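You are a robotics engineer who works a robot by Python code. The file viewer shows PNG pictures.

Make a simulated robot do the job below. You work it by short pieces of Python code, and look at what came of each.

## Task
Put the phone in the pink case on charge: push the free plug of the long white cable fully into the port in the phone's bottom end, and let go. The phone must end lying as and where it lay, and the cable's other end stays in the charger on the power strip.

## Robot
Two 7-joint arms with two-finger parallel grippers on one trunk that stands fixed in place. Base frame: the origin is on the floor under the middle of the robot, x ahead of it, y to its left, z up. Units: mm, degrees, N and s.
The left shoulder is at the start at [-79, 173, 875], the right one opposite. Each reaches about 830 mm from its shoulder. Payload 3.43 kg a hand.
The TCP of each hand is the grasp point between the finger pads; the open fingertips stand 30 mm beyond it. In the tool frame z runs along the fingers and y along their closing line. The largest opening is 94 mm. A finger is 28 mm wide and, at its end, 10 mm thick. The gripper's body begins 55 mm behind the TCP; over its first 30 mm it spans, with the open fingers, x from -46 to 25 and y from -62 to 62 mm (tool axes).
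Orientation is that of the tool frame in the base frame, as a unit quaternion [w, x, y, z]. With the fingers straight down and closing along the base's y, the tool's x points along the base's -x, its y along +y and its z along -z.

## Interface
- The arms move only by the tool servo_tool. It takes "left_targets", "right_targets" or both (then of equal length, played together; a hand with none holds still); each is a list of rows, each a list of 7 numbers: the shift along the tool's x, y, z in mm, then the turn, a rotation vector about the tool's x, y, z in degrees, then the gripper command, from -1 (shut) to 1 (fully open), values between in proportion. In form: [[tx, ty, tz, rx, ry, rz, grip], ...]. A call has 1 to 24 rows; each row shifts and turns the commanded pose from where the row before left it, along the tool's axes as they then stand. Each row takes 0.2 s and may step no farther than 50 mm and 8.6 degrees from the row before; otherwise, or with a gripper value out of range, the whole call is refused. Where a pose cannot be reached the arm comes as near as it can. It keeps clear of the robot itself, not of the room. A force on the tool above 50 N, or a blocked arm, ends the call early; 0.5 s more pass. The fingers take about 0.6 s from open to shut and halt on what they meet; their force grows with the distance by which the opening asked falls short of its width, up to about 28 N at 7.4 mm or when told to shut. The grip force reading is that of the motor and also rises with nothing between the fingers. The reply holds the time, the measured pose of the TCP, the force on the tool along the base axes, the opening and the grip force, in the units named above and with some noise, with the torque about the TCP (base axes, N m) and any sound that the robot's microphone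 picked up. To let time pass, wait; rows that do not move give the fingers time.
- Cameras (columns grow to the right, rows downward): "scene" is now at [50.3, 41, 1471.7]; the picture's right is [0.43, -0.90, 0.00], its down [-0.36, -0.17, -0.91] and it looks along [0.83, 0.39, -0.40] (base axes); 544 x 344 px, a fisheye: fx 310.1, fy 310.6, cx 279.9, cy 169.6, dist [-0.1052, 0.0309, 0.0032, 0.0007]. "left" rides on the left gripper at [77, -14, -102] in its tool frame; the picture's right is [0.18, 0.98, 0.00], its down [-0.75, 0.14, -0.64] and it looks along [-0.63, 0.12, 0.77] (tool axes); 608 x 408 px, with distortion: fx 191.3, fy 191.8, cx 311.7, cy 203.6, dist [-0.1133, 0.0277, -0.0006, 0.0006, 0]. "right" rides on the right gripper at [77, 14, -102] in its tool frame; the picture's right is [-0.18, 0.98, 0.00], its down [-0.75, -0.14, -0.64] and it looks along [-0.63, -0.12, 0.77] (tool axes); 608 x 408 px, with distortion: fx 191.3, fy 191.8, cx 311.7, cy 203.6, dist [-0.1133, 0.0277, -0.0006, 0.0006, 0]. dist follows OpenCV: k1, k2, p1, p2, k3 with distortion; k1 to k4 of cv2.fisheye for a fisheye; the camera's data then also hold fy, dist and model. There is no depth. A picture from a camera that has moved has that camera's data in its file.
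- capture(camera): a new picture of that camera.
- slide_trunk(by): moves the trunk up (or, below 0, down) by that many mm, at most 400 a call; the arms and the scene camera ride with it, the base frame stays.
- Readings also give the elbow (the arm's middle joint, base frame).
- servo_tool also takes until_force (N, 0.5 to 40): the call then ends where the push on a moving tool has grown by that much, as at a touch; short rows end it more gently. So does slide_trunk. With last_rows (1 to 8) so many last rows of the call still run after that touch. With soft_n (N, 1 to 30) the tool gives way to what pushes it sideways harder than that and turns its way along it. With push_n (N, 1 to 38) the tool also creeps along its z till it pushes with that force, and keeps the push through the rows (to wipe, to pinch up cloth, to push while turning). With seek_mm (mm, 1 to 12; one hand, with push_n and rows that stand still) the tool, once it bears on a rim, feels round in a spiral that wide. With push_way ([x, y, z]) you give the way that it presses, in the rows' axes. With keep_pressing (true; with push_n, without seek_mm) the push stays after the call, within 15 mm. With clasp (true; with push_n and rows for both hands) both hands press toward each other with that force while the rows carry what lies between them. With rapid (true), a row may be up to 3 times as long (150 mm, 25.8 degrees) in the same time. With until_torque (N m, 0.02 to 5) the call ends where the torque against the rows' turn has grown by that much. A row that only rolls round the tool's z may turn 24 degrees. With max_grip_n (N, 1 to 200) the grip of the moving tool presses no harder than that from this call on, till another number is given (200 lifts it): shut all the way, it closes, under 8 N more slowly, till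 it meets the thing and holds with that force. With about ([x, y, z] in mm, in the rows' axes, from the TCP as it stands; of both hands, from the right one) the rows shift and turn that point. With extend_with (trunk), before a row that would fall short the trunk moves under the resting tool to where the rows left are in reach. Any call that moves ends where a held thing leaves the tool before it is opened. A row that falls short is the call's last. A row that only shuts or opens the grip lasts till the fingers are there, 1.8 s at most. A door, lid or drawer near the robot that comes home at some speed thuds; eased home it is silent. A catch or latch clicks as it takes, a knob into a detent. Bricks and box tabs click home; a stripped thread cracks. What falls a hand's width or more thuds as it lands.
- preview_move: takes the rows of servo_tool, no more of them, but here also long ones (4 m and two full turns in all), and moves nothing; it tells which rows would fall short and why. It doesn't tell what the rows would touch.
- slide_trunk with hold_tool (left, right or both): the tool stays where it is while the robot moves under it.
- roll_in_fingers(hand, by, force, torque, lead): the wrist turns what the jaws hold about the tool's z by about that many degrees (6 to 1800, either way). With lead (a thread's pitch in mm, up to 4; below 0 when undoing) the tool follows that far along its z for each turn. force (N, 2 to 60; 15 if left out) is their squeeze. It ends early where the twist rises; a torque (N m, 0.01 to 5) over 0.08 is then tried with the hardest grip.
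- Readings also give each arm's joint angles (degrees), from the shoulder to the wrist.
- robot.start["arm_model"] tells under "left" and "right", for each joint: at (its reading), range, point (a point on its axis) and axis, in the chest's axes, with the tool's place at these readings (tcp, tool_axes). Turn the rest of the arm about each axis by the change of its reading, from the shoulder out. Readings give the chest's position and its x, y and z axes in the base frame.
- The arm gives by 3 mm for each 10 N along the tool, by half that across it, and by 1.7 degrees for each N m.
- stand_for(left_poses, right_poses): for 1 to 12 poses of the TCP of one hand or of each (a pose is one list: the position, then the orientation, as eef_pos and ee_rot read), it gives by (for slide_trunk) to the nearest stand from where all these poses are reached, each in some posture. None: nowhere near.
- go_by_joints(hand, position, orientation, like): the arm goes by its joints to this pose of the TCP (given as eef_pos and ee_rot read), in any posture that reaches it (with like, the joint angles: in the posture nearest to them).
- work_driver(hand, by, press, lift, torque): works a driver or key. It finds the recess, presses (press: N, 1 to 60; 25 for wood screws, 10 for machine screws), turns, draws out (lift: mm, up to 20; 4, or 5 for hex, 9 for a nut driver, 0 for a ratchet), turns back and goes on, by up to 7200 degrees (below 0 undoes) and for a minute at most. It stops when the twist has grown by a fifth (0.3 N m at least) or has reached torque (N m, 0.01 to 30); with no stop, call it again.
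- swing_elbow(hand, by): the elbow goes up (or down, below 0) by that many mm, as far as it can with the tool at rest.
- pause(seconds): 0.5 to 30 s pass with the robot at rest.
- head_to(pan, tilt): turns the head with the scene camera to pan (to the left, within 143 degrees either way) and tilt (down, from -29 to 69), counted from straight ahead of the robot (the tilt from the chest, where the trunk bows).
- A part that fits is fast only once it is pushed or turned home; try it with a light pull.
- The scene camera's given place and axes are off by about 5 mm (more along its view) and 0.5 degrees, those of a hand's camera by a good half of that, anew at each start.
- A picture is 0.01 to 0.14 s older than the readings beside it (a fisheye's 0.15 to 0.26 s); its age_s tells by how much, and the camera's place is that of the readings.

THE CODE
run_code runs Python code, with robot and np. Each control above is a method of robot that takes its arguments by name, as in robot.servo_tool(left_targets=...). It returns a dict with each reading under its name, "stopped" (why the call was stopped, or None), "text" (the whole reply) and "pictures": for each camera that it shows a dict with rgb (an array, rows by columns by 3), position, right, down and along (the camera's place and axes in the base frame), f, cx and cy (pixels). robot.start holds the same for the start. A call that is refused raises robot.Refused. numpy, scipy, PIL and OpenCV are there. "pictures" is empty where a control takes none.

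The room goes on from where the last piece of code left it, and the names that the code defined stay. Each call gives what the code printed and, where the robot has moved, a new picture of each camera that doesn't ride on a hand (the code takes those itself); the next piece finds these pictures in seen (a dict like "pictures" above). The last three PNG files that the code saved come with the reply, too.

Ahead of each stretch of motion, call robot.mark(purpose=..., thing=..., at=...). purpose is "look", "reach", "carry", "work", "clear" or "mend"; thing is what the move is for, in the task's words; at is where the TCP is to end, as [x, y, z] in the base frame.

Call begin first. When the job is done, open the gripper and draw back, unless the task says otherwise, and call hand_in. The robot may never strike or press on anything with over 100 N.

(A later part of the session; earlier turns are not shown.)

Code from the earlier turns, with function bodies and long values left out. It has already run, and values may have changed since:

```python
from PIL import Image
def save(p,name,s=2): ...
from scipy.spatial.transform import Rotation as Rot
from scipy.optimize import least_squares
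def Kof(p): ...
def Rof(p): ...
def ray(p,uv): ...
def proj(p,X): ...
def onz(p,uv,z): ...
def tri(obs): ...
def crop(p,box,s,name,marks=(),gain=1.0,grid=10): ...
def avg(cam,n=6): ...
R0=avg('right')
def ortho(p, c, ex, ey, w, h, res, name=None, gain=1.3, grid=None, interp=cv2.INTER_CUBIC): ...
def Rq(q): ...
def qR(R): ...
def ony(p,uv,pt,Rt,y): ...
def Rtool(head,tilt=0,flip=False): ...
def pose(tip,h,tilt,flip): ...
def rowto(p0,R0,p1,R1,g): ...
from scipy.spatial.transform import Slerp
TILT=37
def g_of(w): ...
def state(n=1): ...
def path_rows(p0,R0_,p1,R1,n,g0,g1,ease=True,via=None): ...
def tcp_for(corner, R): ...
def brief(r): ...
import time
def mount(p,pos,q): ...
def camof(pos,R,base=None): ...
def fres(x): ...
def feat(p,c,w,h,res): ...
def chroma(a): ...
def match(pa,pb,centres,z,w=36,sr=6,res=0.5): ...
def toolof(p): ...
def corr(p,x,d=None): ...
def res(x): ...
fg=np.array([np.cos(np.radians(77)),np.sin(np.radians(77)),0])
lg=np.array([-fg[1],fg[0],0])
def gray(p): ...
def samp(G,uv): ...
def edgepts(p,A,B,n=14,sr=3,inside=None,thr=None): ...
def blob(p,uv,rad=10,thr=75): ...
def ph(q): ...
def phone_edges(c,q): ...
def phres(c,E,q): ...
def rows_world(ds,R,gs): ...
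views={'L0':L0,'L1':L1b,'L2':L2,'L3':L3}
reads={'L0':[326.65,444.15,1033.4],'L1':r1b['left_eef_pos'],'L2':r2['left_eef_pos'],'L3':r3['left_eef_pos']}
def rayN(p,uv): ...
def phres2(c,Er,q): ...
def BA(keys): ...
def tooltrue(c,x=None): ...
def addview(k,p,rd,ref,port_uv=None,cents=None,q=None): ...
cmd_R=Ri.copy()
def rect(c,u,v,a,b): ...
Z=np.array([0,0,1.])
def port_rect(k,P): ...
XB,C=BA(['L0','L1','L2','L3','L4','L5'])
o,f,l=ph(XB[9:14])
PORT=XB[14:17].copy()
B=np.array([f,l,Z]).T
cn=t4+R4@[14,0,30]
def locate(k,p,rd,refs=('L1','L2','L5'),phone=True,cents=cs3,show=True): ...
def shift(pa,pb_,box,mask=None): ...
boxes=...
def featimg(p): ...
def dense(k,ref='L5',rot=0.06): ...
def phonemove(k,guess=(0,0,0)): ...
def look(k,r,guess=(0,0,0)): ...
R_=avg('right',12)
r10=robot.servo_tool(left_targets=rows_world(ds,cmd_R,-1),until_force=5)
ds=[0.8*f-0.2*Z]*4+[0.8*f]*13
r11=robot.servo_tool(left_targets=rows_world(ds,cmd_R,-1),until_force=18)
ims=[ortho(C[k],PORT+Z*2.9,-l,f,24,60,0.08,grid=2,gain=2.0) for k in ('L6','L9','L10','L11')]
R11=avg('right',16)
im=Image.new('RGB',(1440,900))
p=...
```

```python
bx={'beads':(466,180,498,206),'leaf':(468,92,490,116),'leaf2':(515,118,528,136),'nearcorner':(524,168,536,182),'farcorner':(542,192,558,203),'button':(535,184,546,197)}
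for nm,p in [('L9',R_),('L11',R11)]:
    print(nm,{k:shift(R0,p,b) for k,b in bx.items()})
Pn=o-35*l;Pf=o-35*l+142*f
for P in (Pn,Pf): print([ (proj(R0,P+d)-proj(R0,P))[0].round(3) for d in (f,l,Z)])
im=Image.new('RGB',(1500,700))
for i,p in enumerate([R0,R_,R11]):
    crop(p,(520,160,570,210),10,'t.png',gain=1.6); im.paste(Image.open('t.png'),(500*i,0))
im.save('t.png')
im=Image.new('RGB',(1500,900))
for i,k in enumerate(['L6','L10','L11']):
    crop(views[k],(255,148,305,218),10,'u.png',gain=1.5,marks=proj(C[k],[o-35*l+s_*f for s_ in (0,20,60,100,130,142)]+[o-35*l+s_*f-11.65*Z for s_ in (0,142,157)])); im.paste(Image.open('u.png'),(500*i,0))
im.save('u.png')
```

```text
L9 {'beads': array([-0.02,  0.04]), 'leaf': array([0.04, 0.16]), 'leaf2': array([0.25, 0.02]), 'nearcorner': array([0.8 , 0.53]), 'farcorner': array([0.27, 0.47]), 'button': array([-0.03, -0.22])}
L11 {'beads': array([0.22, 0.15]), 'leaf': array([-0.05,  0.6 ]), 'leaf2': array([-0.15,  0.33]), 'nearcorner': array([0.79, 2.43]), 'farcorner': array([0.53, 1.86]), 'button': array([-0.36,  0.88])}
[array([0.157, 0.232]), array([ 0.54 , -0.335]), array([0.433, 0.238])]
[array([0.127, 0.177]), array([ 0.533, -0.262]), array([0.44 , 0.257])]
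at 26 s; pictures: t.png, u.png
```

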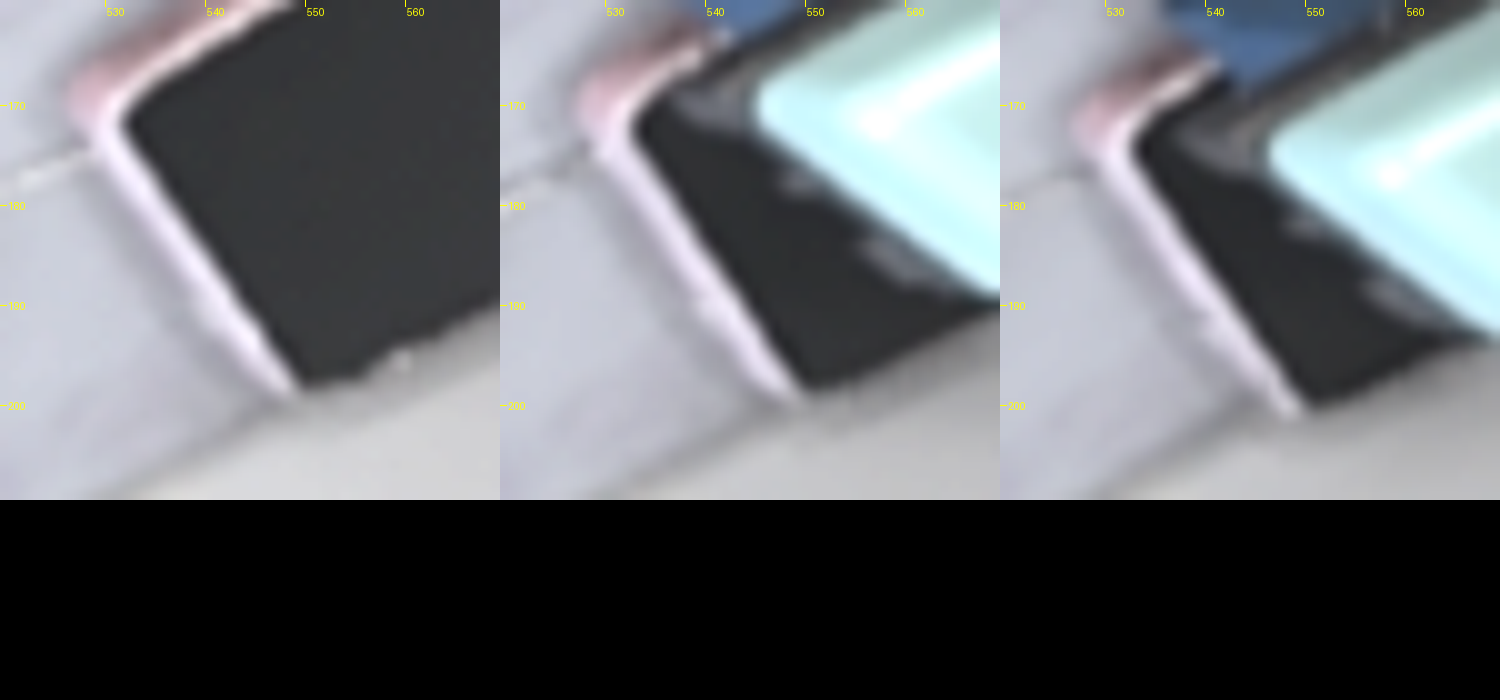

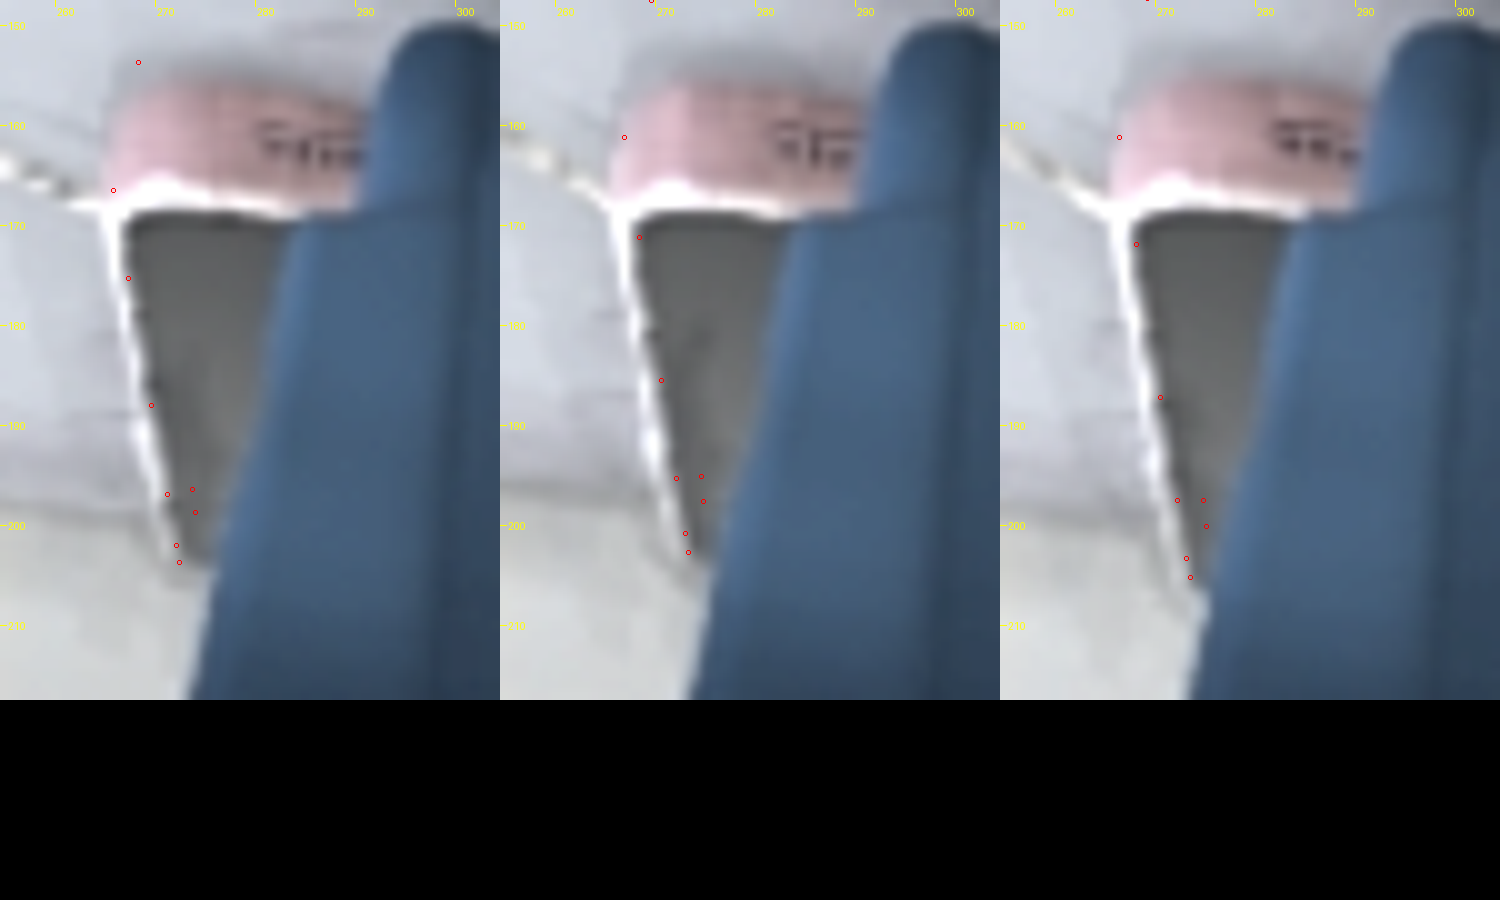

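```python
t,R=tooltrue(C['L11'])
robot.mark(purpose='mend',thing='plug that slipped in the fingers',at=[float(v) for v in t+Z*1.2])
ds=[-1.8*f+0.2*Z]*3+[-1.4*f+0.2*Z,[0,0,0],[0,0,0],[0,0,0]]
r12=robot.servo_tool(left_targets=rows_world(ds,cmd_R,-1)); brief(r12)
print('force in phone axes',np.array(r12['left_contact_force'])@B,np.array(r12['left_moment'])@B)
def look2(k,r,ref,gs=(9,-.5,0)):
    p=avg('left',16); views[k]=p; reads[k]=np.array(r['left_eef_pos']); e=dense(k,ref=ref)
    c=C[k]; t,R=tooltrue(c); print('corner',((t+R@[14,0,30]-PORT)@B).round(2),'rot',(Rot.from_matrix(R@Rtool(XB[11],TILT).T).as_rotvec(degrees=True)@B).round(2),'phone',phonemove(k,gs).round(2))
    crop(p,(295,135,335,185),18,'a.png',gain=1.9,grid=5)
    return e
def strip(keys,name='b.png',s0=0):
    ims=[ortho(C[k],PORT+Z*2.9+s0*f,-l,f,24,64,0.08,grid=2,gain=1.9) for k in keys]
    im=Image.new('RGB',(300*len(keys),800))
    for i,a in enumerate(ims): im.paste(a,(300*i,0))
    im.save(name)
look2('L12',r12,'L10'); strip(['L6','L10','L11','L12'],s0=-8)
```

```text
stopped None
time_s 27.7
left_eef_pos [515.5, 515.3, 786.4]
left_ee_rot [0.291, -0.363, 0.877, 0.119]
left_contact_force [-1.6, -1.7, -1.1]
left_moment [-0.1, 0.08, -0.01]
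left_width 9.6
left_grip_force 27.0
left_joint angles [17.3, 35.2, -5.9, 59.9, -36.2, 35.3, 40.6]
left_elbow [163.0, 319.4, 1036.9]
chest position [-109.1, -0.5, 880.9]
>> left joints allow a turn about the tool's z of: [220.0, -180.0]
force in phone axes [-2.3337 -0.0626 -1.1   ] [-0.0137  0.1273 -0.01  ]
L12 n 14011 d [-0.1   0.39  0.6   0.04  0.06  0.02] sd [0.04 0.04 0.03] tip rel first port [13.99 -1.08 -0.28]
corner [-6.81 -1.   -1.95] rot [-0.22  0.17 -0.12] phone [14.71 -1.44  0.59]
at 28 s; pictures: scene, a.png, b.png
```

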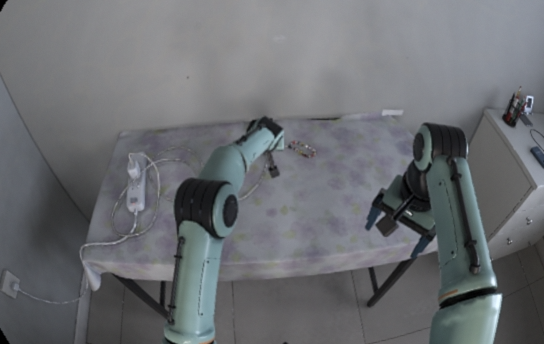

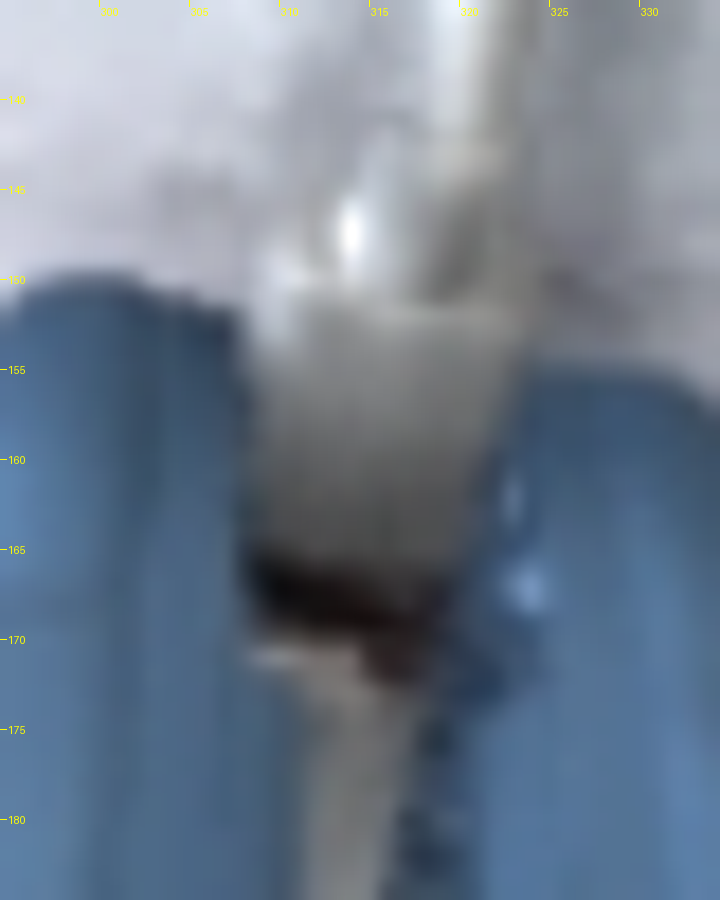

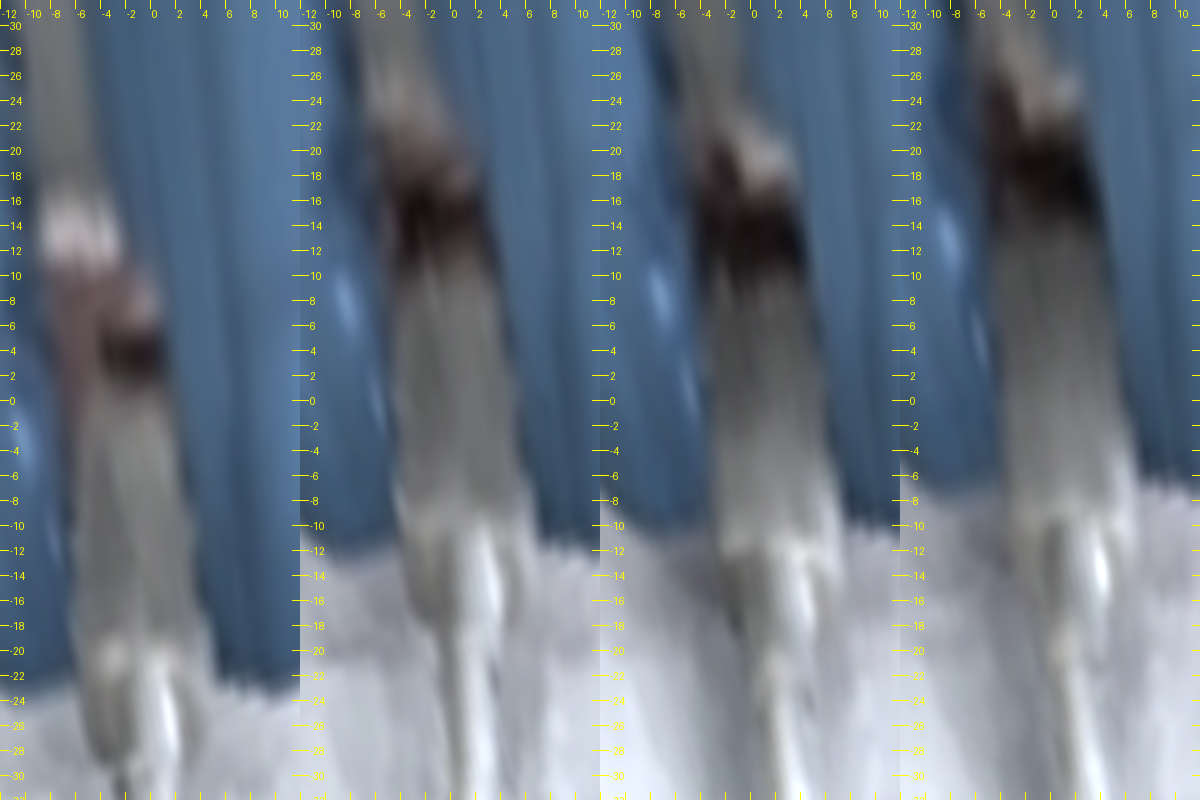

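```python
ds=[-0.3*f-1.0*Z,-0.4*f-1.0*Z,[0,0,0],[0,0,0],[0,0,0],[0,0,0]]
gs=[-1,-1,g_of(9),g_of(14),g_of(19),g_of(19)]
r13=robot.servo_tool(left_targets=rows_world(ds,cmd_R,gs)); brief(r13)
print('force in phone axes',np.array(r13['left_contact_force'])@B,np.array(r13['left_moment'])@B)
time.sleep(0.4)
look2('L13',r13,'L10'); strip(['L10','L11','L12','L13'],s0=-8)
crop(views['L13'],(250,120,380,220),8,'c.png',gain=1.5)
```

```text
stopped None
time_s 29.4
left_eef_pos [514.5, 515.4, 783.5]
left_ee_rot [0.292, -0.363, 0.877, 0.119]
left_contact_force [0.3, 0.2, -0.2]
left_moment [0.01, -0.01, -0.01]
left_width 19.0
left_grip_force 0.0
left_joint angles [17.3, 35.3, -6.2, 60.2, -36.3, 34.8, 40.8]
left_elbow [163.0, 319.4, 1036.9]
chest position [-109.0, -0.4, 880.9]
>> left joints allow a turn about the tool's z of: [220.0, -180.0]
force in phone axes [ 0.3533 -0.0719 -0.2   ] [-0.     -0.0141 -0.01  ]
L13 n 14405 d [ 0.06  0.75  0.8   0.02 -0.02  0.  ] sd [0.04 0.03 0.03] tip rel first port [14.15 -0.27 -2.54]
corner [-6.65 -0.21 -4.22] rot [-0.17  0.13 -0.06] phone [ 9.23  1.71 -3.07]
at 29 s; pictures: scene, a.png, b.png, c.png
```

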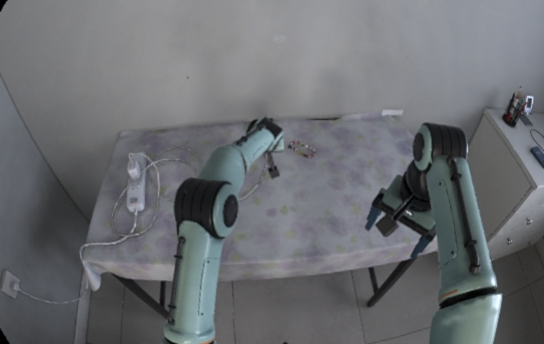

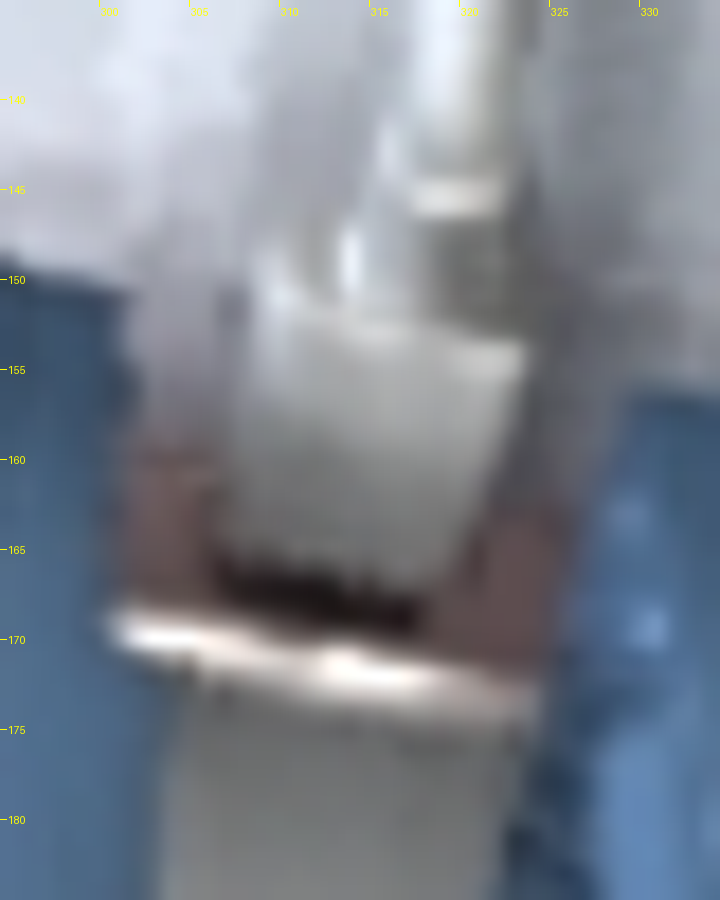

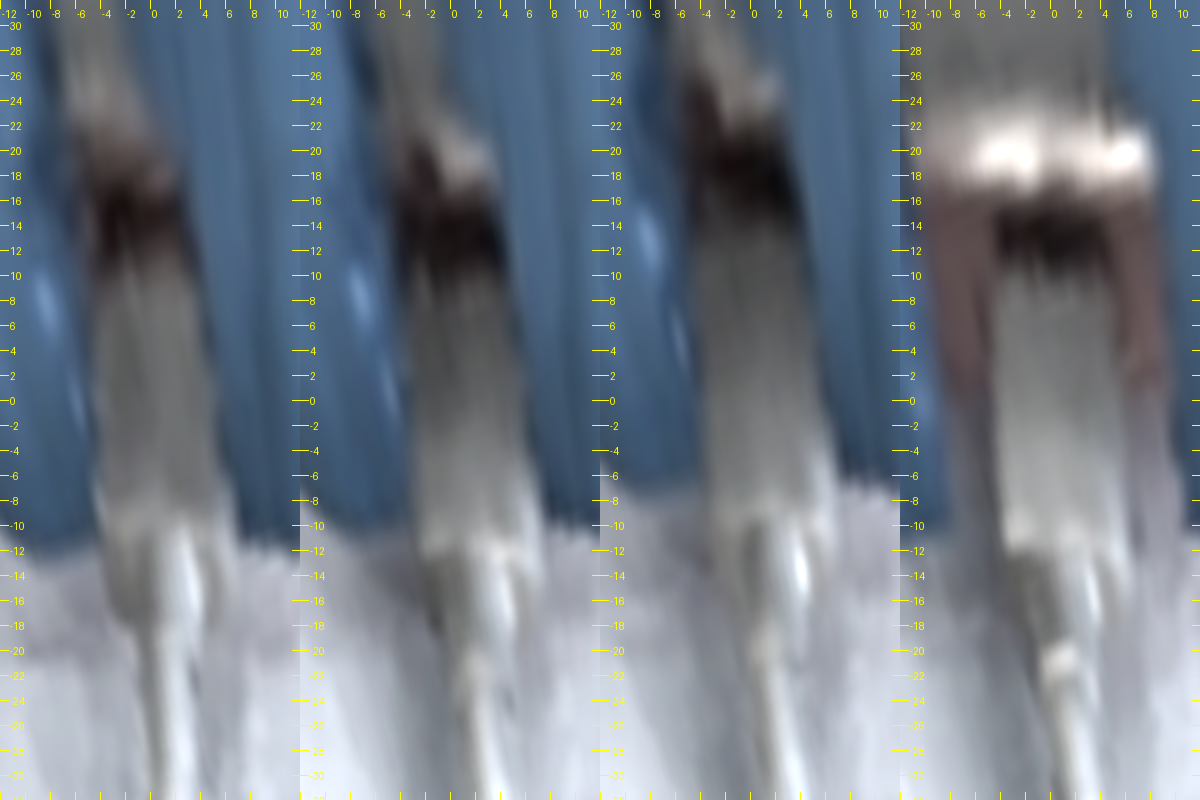

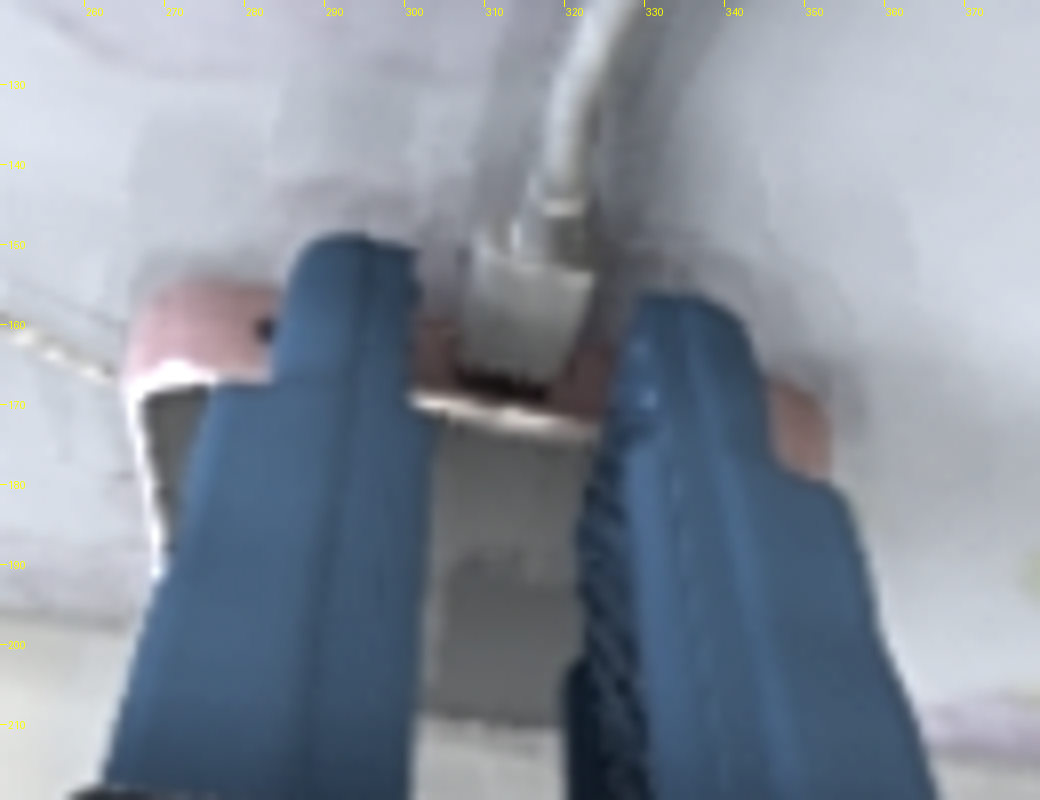

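```python
def prof(k,base,fd,ld,us,ss):
    G=gray(views[k]); return np.mean([samp(G,proj(C[k],base+ss[:,None]*fd+ld*u)) for u in us],0)
ss=np.arange(-34,16,0.05)
pr=prof('L13',PORT+Z*2.9,f,l,np.arange(-2.5,2.1,0.5),ss); g=np.gradient(pr)
print(np.c_[ss[::20],pr[::20]].round(0).astype(int).T)
m=(ss>-2)&(ss<6); sf=ss[m][g[m].argmin()]
pr2=prof('L13',PORT+Z*2.9,f,l,np.arange(0.5,3.1,0.5),ss); g2=np.gradient(pr2); m=(ss>-24)&(ss<-16); sr_=ss[m][g2[m].argmax()]
print('front',sf,'rear',sr_)
base=np.r_[cn[:2],XB[8]+6.1]
for k in ['L1','L2','L3','L4']:
    s2=np.arange(-20,20,0.05); p2_=prof(k,base,fg,lg,np.arange(1,3.1,0.5)-(0 if k=='L4' else .8),s2); g2=np.gradient(p2_); m=(s2>-9)&(s2<-2); print(k,'rear edge',s2[m][g2[m].argmax()])
cam=(C['L13']['position']-PORT)@B
for Lb in (19,19.5,20):
  for ztip in (0,0.3):
    def res(x):
        s_t,th=x; th=np.radians(th); a=np.array([np.cos(th),np.sin(th)]); n=np.array([-a[1],a[0]])
        out=[]
        for d,obs in ((6.9,sf),(6.9+Lb,sr_)):
            P=np.array([s_t,ztip])-d*a+2.9*n; out.append(cam[0]+(P[0]-cam[0])*(cam[2]-2.9)/(cam[2]-P[1])-obs)
        return out
    print(Lb,ztip,least_squares(res,[10,7]).x)
c=C['L13'];ins=o+70*f
pts=edgepts(c,o+9.5*f-4*l,o+9.5*f+10*l,n=8,inside=ins); print([((onz(c,u,XB[12])-o)@B)[:2].round(2) for u in pts])
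ims=[ortho(C['L13'],PORT+9.3*f,-l,Z,90,16,0.075,grid=2,gain=1.6),ortho(C['L3'],PORT,-l,Z,90,16,0.075,grid=2,gain=1.4)]
im=Image.new('RGB',(1200,430))
for i,a in enumerate(ims): im.paste(a,(0,215*i))
im.save('a.png')
```

```text
[[-34 -33 -32 -31 -30 -29 -28 -27 -26 -25 -24 -23 -22 -21 -20 -19 -18 -17 -16 -15 -14 -13 -12 -11 -10  -9  -8  -7  -6  -5  -4  -3  -2  -1   0   1
    2   3   4   5   6   7   8   9  10  11  12  13  14  15]
 [ 89  86  83  80  85  92  85  70  69  70  71  74  78  81  91 102 100  95  91  89  88  86  84  80  75  70  67  65  63  62  61  59  57  57  55  47
   36  25  17  15  18  27  42  64  91 112 118 110  95  80]]
front 2.099999999997948 rear -20.000000000000796
L1 rear edge -5.149999999999789
L2 rear edge -5.9499999999998
L3 rear edge -6.249999999999805
L4 rear edge -6.499999999999808
19 0 [10.7932  5.7349]
19 0.3 [10.0724  5.5245]
19.5 0 [10.4538  4.6454]
19.5 0.3 [9.7355 4.4438]
20 0 [10.1365  3.6288]
20 0.3 [9.4206 3.4352]
[array([ 5.89, -4.2 ]), array([ 6.48, -2.21]), array([ 7.27, -0.18]), array([7.67, 1.83]), array([6.27, 3.66]), array([5.47, 5.52]), array([7.86, 7.78]), array([7.25, 9.68])]
at 29 s; pictures: a.png
```

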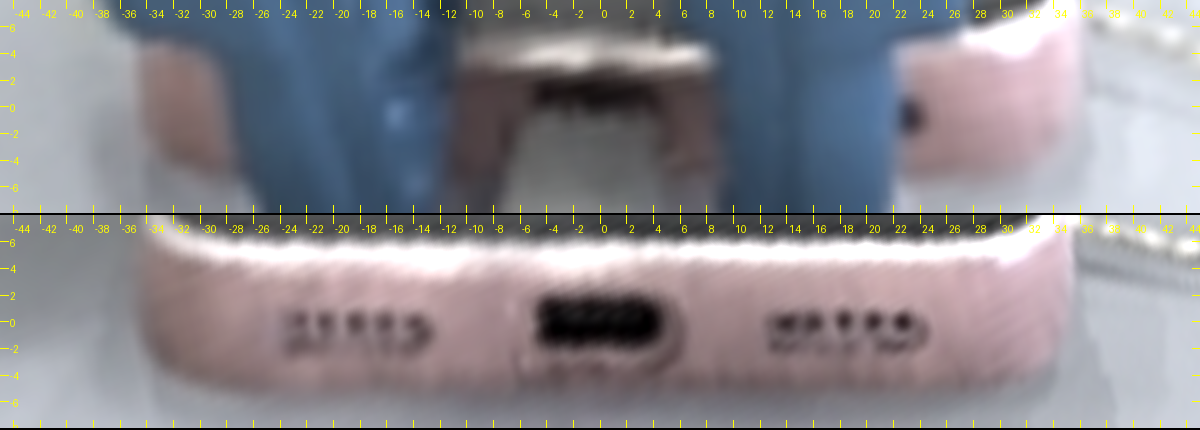

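```python
c=C['L13']
def ons(c,uv,s):
    d=ray(c,uv)@B; o_=(c['position']-PORT)@B; return o_+d*(s-o_[0])/d[0]
print([ons(c,u,s_).round(2) for u,s_ in [((309.0,151.5),-14.6),((323.8,154.3),-14.6),((307.0,164.5),3),((319.8,167),3)]])
def about_rows(t0,R0_,pt_tool,dP,R1,gs,w=None):
    n=len(gs); w=np.cumsum(w)/np.sum(w) if w is not None else np.arange(1,n+1)/n
    sl=Slerp([0,1],Rot.from_matrix([R0_,R1])); P0=t0+R0_@pt_tool; rows=[];pp=t0;RR=R0_
    for s,g in zip(w,gs):
        R=sl(min(s,1)).as_matrix(); p=P0+s*dP-R@pt_tool; rows.append(rowto(pp,RR,p,R,float(g)));pp=p;RR=R
    return rows
t,R=tooltrue(c)
R43=Rtool(XB[11],43)
rows=about_rows(t,cmd_R,np.array([14,0,30.]),-5.4*f-0.3*l+0.0*Z,R43,[g_of(19),g_of(19),g_of(18),g_of(16)],w=[1,1.5,1.5,1])
print(np.array(rows))
robot.mark(purpose='mend',thing='grip the plug anew',at=[float(v) for v in tcp_for(t+R@[14,0,30]-5.4*f,R43)])
r14=robot.servo_tool(left_targets=rows); brief(r14); cmd_R=R43.copy()
time.sleep(0.4)
look2('L14',r14,'L10'); strip(['L13','L14'],s0=-8)
save(views['L14'],'c.png')
```

```text
[array([-14.6 ,  -5.69,   0.33]), array([-14.6 ,   4.47,   0.38]), array([ 3.  , -4.58,  1.76]), array([3.  , 5.33, 1.95])]
[[ 1.4939 -0.0599 -0.9366  0.0003 -1.2     0.0003 -0.5957]
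 [ 2.2223 -0.0898 -1.4268  0.0004 -1.8     0.0005 -0.5957]
 [ 2.1902 -0.0899 -1.4663  0.0004 -1.8     0.0005 -0.617 ]
 [ 1.4365 -0.0599 -1.0065  0.0003 -1.2     0.0003 -0.6596]]
stopped None
time_s 30.7
left_eef_pos [508.6, 507.8, 783.3]
left_ee_rot [0.338, -0.357, 0.86, 0.138]
left_contact_force [1.0, 0.2, -0.4]
left_moment [-0.01, -0.03, -0.01]
left_width 16.2
left_grip_force 0.1
left_joint angles [10.0, 32.4, -16.3, 70.7, -45.5, 23.9, 54.4]
left_elbow [158.8, 302.3, 1056.4]
chest position [-109.1, -0.4, 880.9]
>> left joints allow a turn about the tool's z of: [240.0, -190.0]
L14 n 16139 d [-0.86 -0.38 -0.47  0.07  0.06  0.06] sd [0.04 0.04 0.03] tip rel first port [ 8.91 -1.3  -0.37]
corner [-11.6   -1.22  -4.23] rot [-0.19 -5.88 -0.13] phone [ 8.99  0.97 -1.27]
at 31 s; pictures: scene, a.png, b.png, c.png
```

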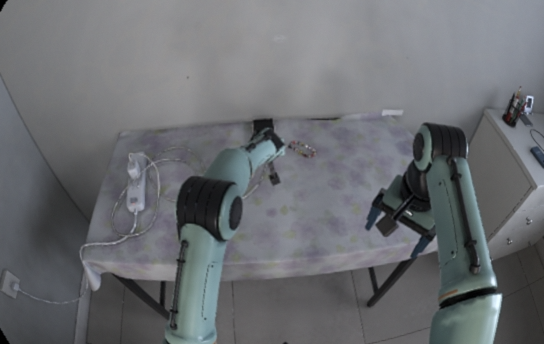

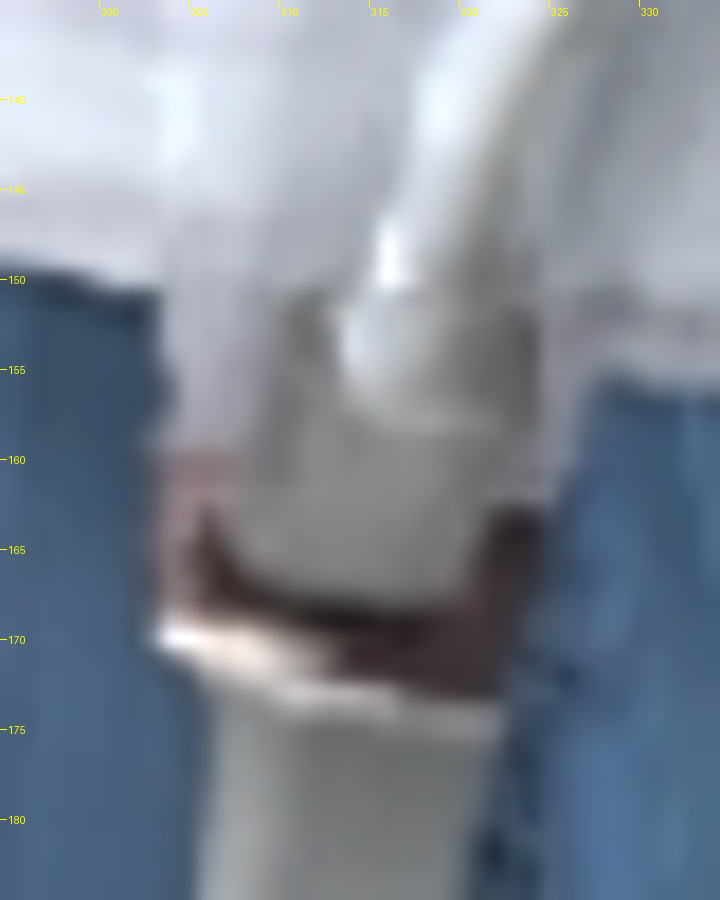

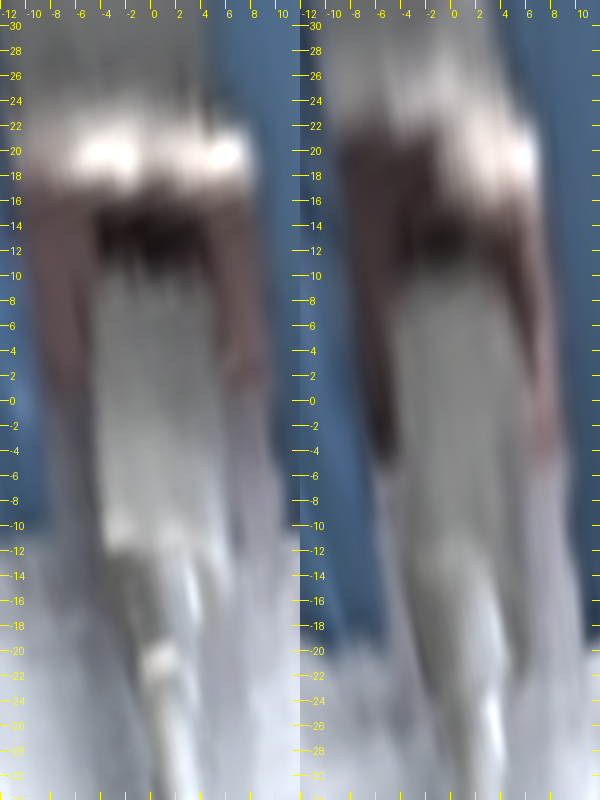

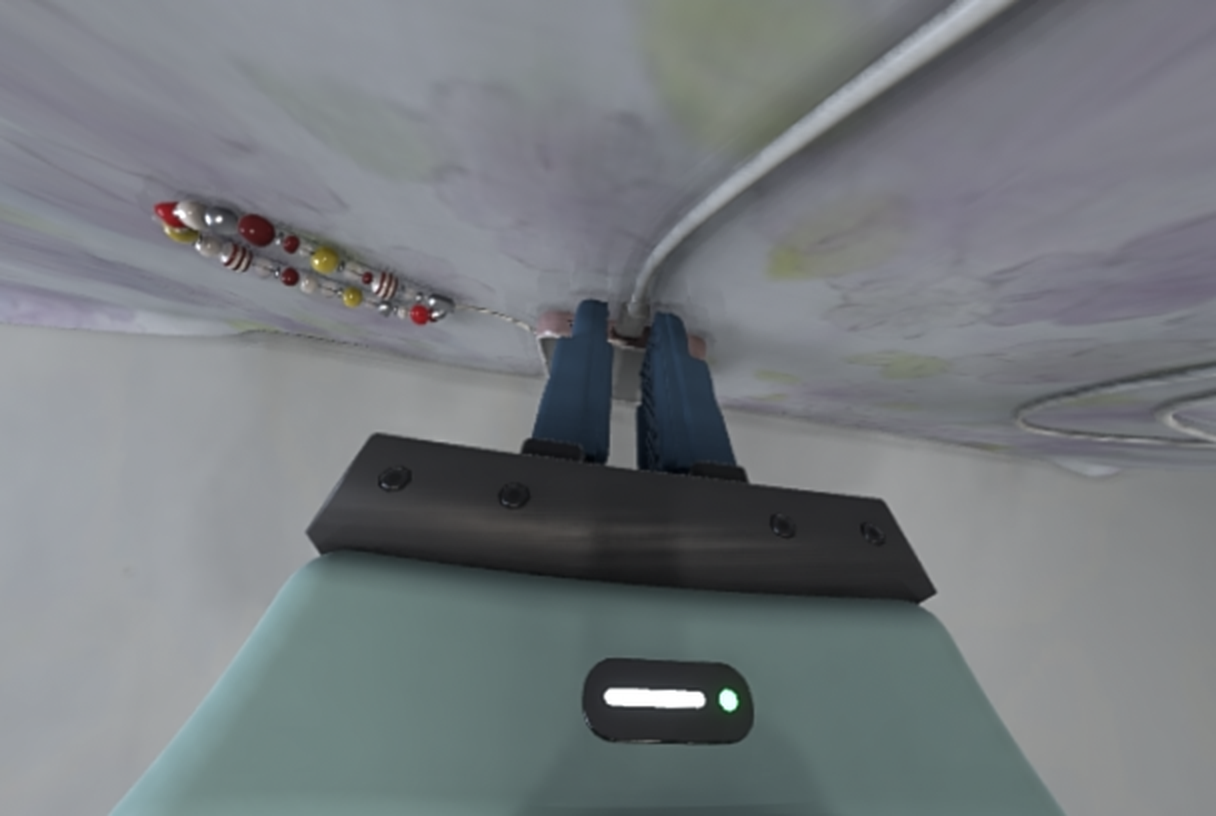

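```python
ds=[-1.0*f+0.5*l,-0.8*f+0.3*l,[0,0,0],[0,0,0],[0,0,0]]
gs=[g_of(14),g_of(12),g_of(8),-1,-1]
r15=robot.servo_tool(left_targets=rows_world(ds,cmd_R,gs)); brief(r15)
print('force in phone axes',np.array(r15['left_contact_force'])@B,np.array(r15['left_moment'])@B)
time.sleep(0.4)
look2('L15',r15,'L14'); strip(['L13','L14','L15'],s0=-8)
crop(views['L15'],(250,120,380,220),8,'c.png',gain=1.5)
for k in ['L13','L14','L15']:
    ss=np.arange(-34,16,0.05)
    pr=prof(k,PORT+Z*2.9,f,l,np.arange(-2.,1.6,0.5),ss); g=np.gradient(pr); m=(ss>-2)&(ss<6)
    cam=(C[k]['position']-PORT)@B
    print(k,cam,'front',ss[m][g[m].argmin()],'cot',(2-cam[0])/(cam[2]-2.9)); print(pr[::20].round().astype(int))
```

```text
stopped None
time_s 32.0
left_eef_pos [508.0, 509.1, 783.4]
left_ee_rot [0.337, -0.361, 0.858, 0.14]
left_contact_force [-0.1, -0.5, -0.2]
left_moment [-0.02, -0.02, -0.01]
left_width 9.5
left_grip_force 27.9
left_joint angles [9.5, 32.2, -17.0, 71.2, -45.8, 23.9, 55.3]
left_elbow [157.1, 301.1, 1058.5]
chest position [-109.0, -0.3, 880.9]
>> left joints allow a turn about the tool's z of: [240.0, -190.0]
force in phone axes [-0.4252 -0.2814 -0.2   ] [-0.0283  0.0001 -0.01  ]
L15 n 17225 d [-0.86 -0.71  0.12 -0.05 -0.1  -0.11] sd [0.03 0.03 0.02] tip rel first port [ 7.25  0.4  -0.76]
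corner [-13.26   0.31  -4.61] rot [-0.16 -5.9   0.36] phone [ 8.3   0.21 -0.06]
L13 [-129.8173  -14.034    63.2859] front 2.099999999997948 cot 2.1829133396108764
[ 88  85  82  80  86  95  87  70  68  69  70  73  77  81  91 101 100  94  91  89  88  87  84  80  75  70  67  65  64  63  61  59  57  57  55  47  36
  24  16  14  18  26  41  61  87 108 115 108  94  80]
L14 [-141.1821  -14.8854   49.996 ] front 2.049999999997951 cot 3.0402152157508415
[69 69 69 69 70 70 71 72 72 73 74 76 80 82 80 76 72 70 71 71 72 72 71 71 70 70 69 68 68 68 67 67 66 63 58 50 40 30 23 21 26 36 47 58 67 75 80 85 90
 96]
L15 [-142.7386  -14.4718   49.5686] front 1.6999999999979707 cot 3.1014108815523582
[75 73 75 80 83 83 82 82 80 77 75 71 68 64 61 59 58 58 58 59 59 59 59 59 59 59 59 59 59 59 60 60 60 58 55 50 44 38 37 42 49 54 55 55 53 52 50 49 49
 49]
at 32 s; pictures: scene, a.png, b.png, c.png
```

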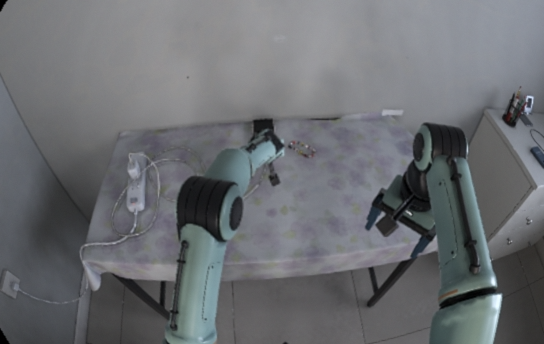

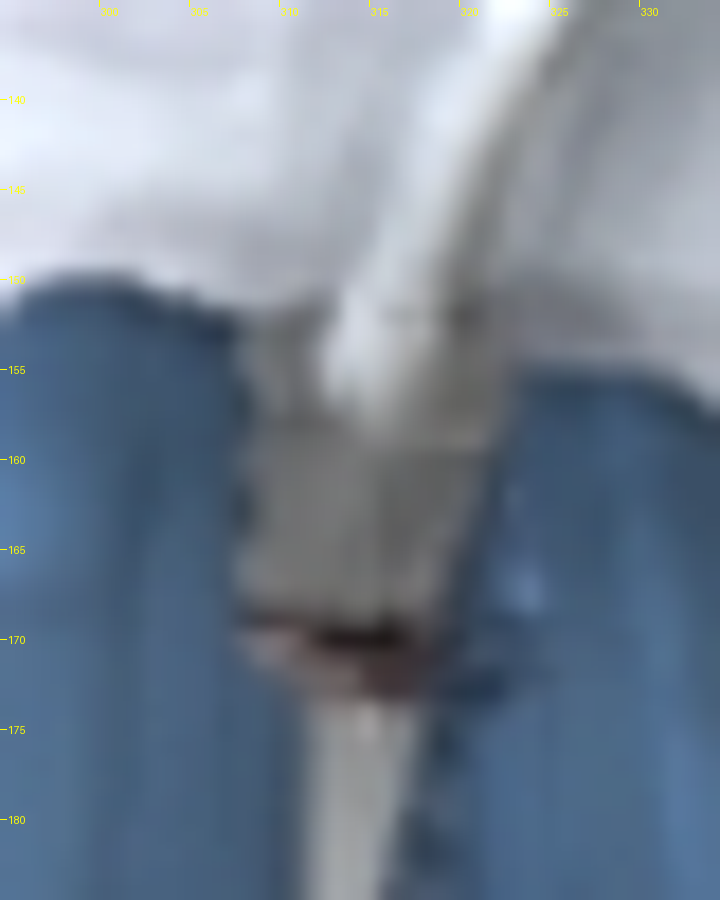

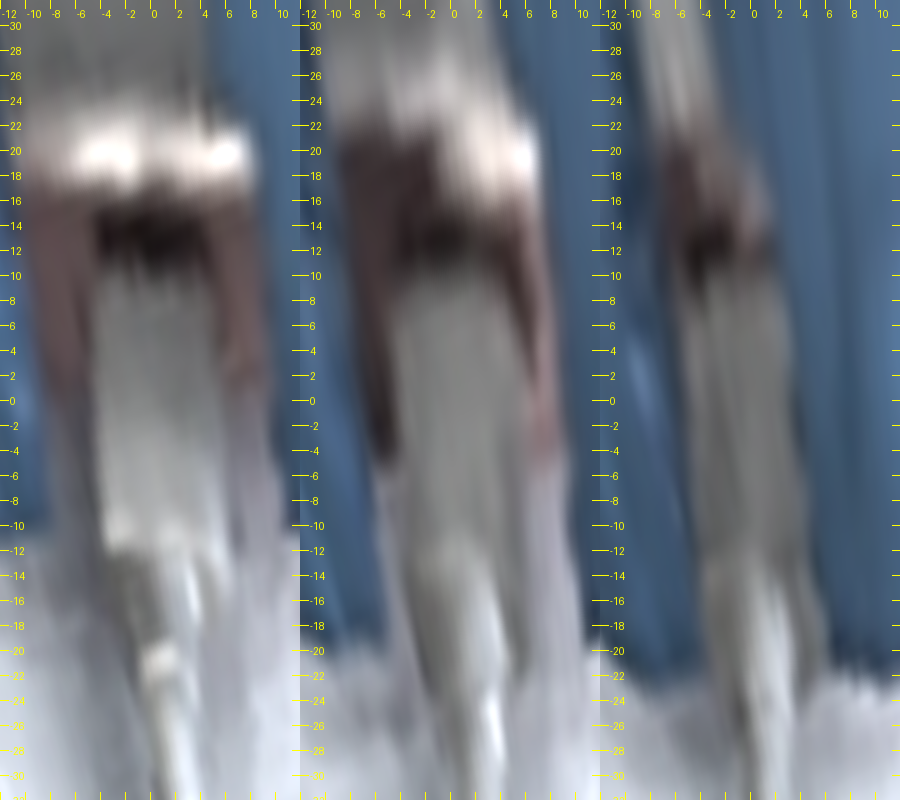

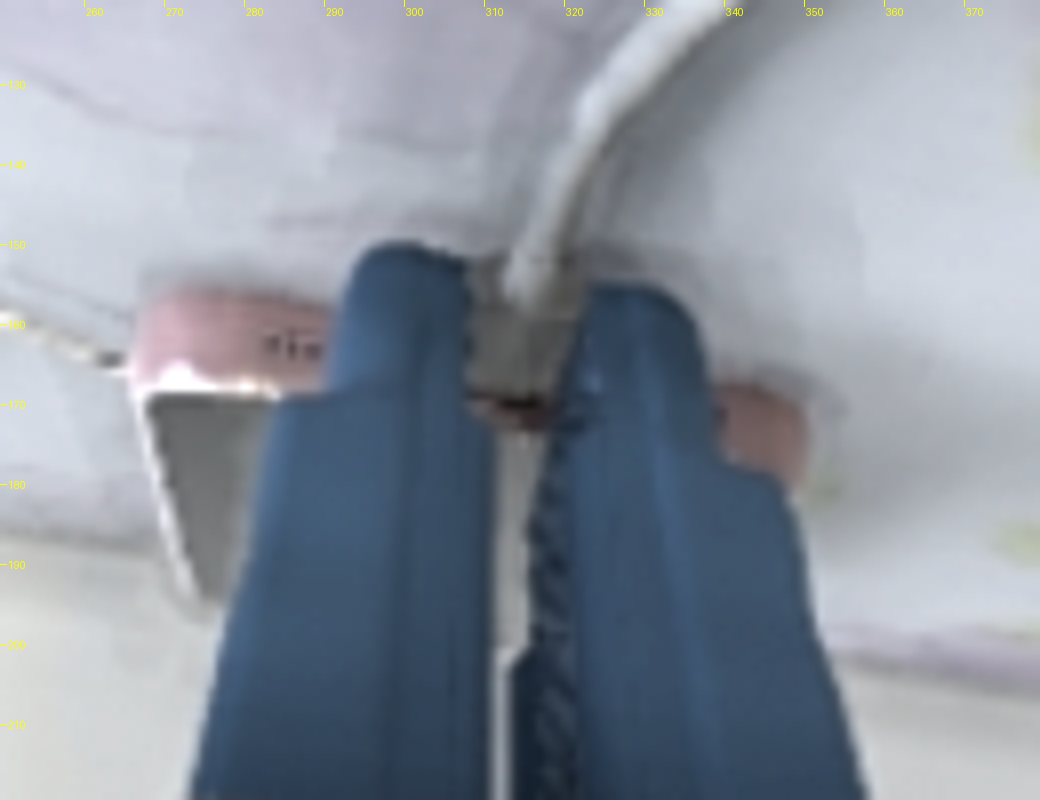

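```python
t,R=tooltrue(C['L15'])
cornT=np.array([14,0,30.])
tip_now=PORT+8.9*f+0.3*l+0.4*Z
tipT2=R.T@(tip_now-t); print(tipT2)
Ra=Rtool(XB[11],39.3)
rows=about_rows(t,cmd_R,tipT2,0.2*Z+0.5*f,Ra,[-1]*3)
t1=t+cmd_R@tipT2+0.2*Z+0.5*f-Ra@tipT2
L=20
Rb=Rtool(XB[11],39.3+0.09*L)
rows+=about_rows(t1,Ra,cornT,L*f+0.1*L*Z,Rb,[-1]*10)
print(np.array(rows).round(2))
robot.mark(purpose='work',thing='push the plug fully into the port of the phone',at=[float(v) for v in t1+6*f])
r16=robot.servo_tool(left_targets=rows,until_force=22); brief(r16)
print('force in phone axes',np.array(r16['left_contact_force'])@B,np.array(r16['left_moment'])@B)
time.sleep(0.2)
look2('L16',r16,'L15'); strip(['L13','L15','L16'],s0=-4)
crop(views['L16'],(250,120,380,220),8,'c.png',gain=1.5)
```

```text
[-5.6475 -0.1563 41.4151]
[[-1.06 -0.   -0.05  0.    1.23  0.   -1.  ]
 [-1.06  0.   -0.05 -0.    1.23  0.   -1.  ]
 [-1.06 -0.   -0.05 -0.    1.23  0.   -1.  ]
 [-1.58 -0.    1.07 -0.   -0.18  0.   -1.  ]
 [-1.58  0.    1.07 -0.   -0.18 -0.   -1.  ]
 [-1.57 -0.    1.08  0.   -0.18  0.   -1.  ]
 [-1.57  0.    1.08 -0.   -0.18 -0.   -1.  ]
 [-1.57  0.    1.09 -0.   -0.18  0.   -1.  ]
 [-1.56 -0.    1.09  0.   -0.18  0.   -1.  ]
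 [-1.56  0.    1.1  -0.   -0.18 -0.   -1.  ]
 [-1.56 -0.    1.1   0.   -0.18  0.   -1.  ]
 [-1.55 -0.    1.11 -0.   -0.18 -0.   -1.  ]
 [-1.55  0.    1.12  0.   -0.18  0.   -1.  ]]
stopped None
time_s 35.0
left_eef_pos [517.5, 518.1, 788.9]
left_ee_rot [0.312, -0.362, 0.869, 0.129]
left_contact_force [-13.8, -13.3, 0.7]
left_moment [-0.43, 0.43, 0.03]
left_width 9.6
left_grip_force 27.9
left_joint angles [15.6, 35.1, -8.8, 61.4, -38.3, 31.9, 43.9]
left_elbow [161.1, 315.5, 1037.8]
chest position [-109.9, -1.0, 881.1]
>> left joints allow a turn about the tool's z of: [230.0, -180.0]
force in phone axes [-19.1613   0.42     0.7   ] [0.0021 0.6081 0.03  ]
L16 n 8273 d [-0.11 -0.68 -0.02  0.03  0.03  0.01] sd [0.06 0.06 0.04] tip rel first port [18.67 -1.    3.  ]
corner [-2.03 -1.    0.35] rot [-0.16 -2.55  0.1 ] phone [ 9.43 -0.6   0.21]
at 35 s; pictures: scene, a.png, b.png, c.png
```

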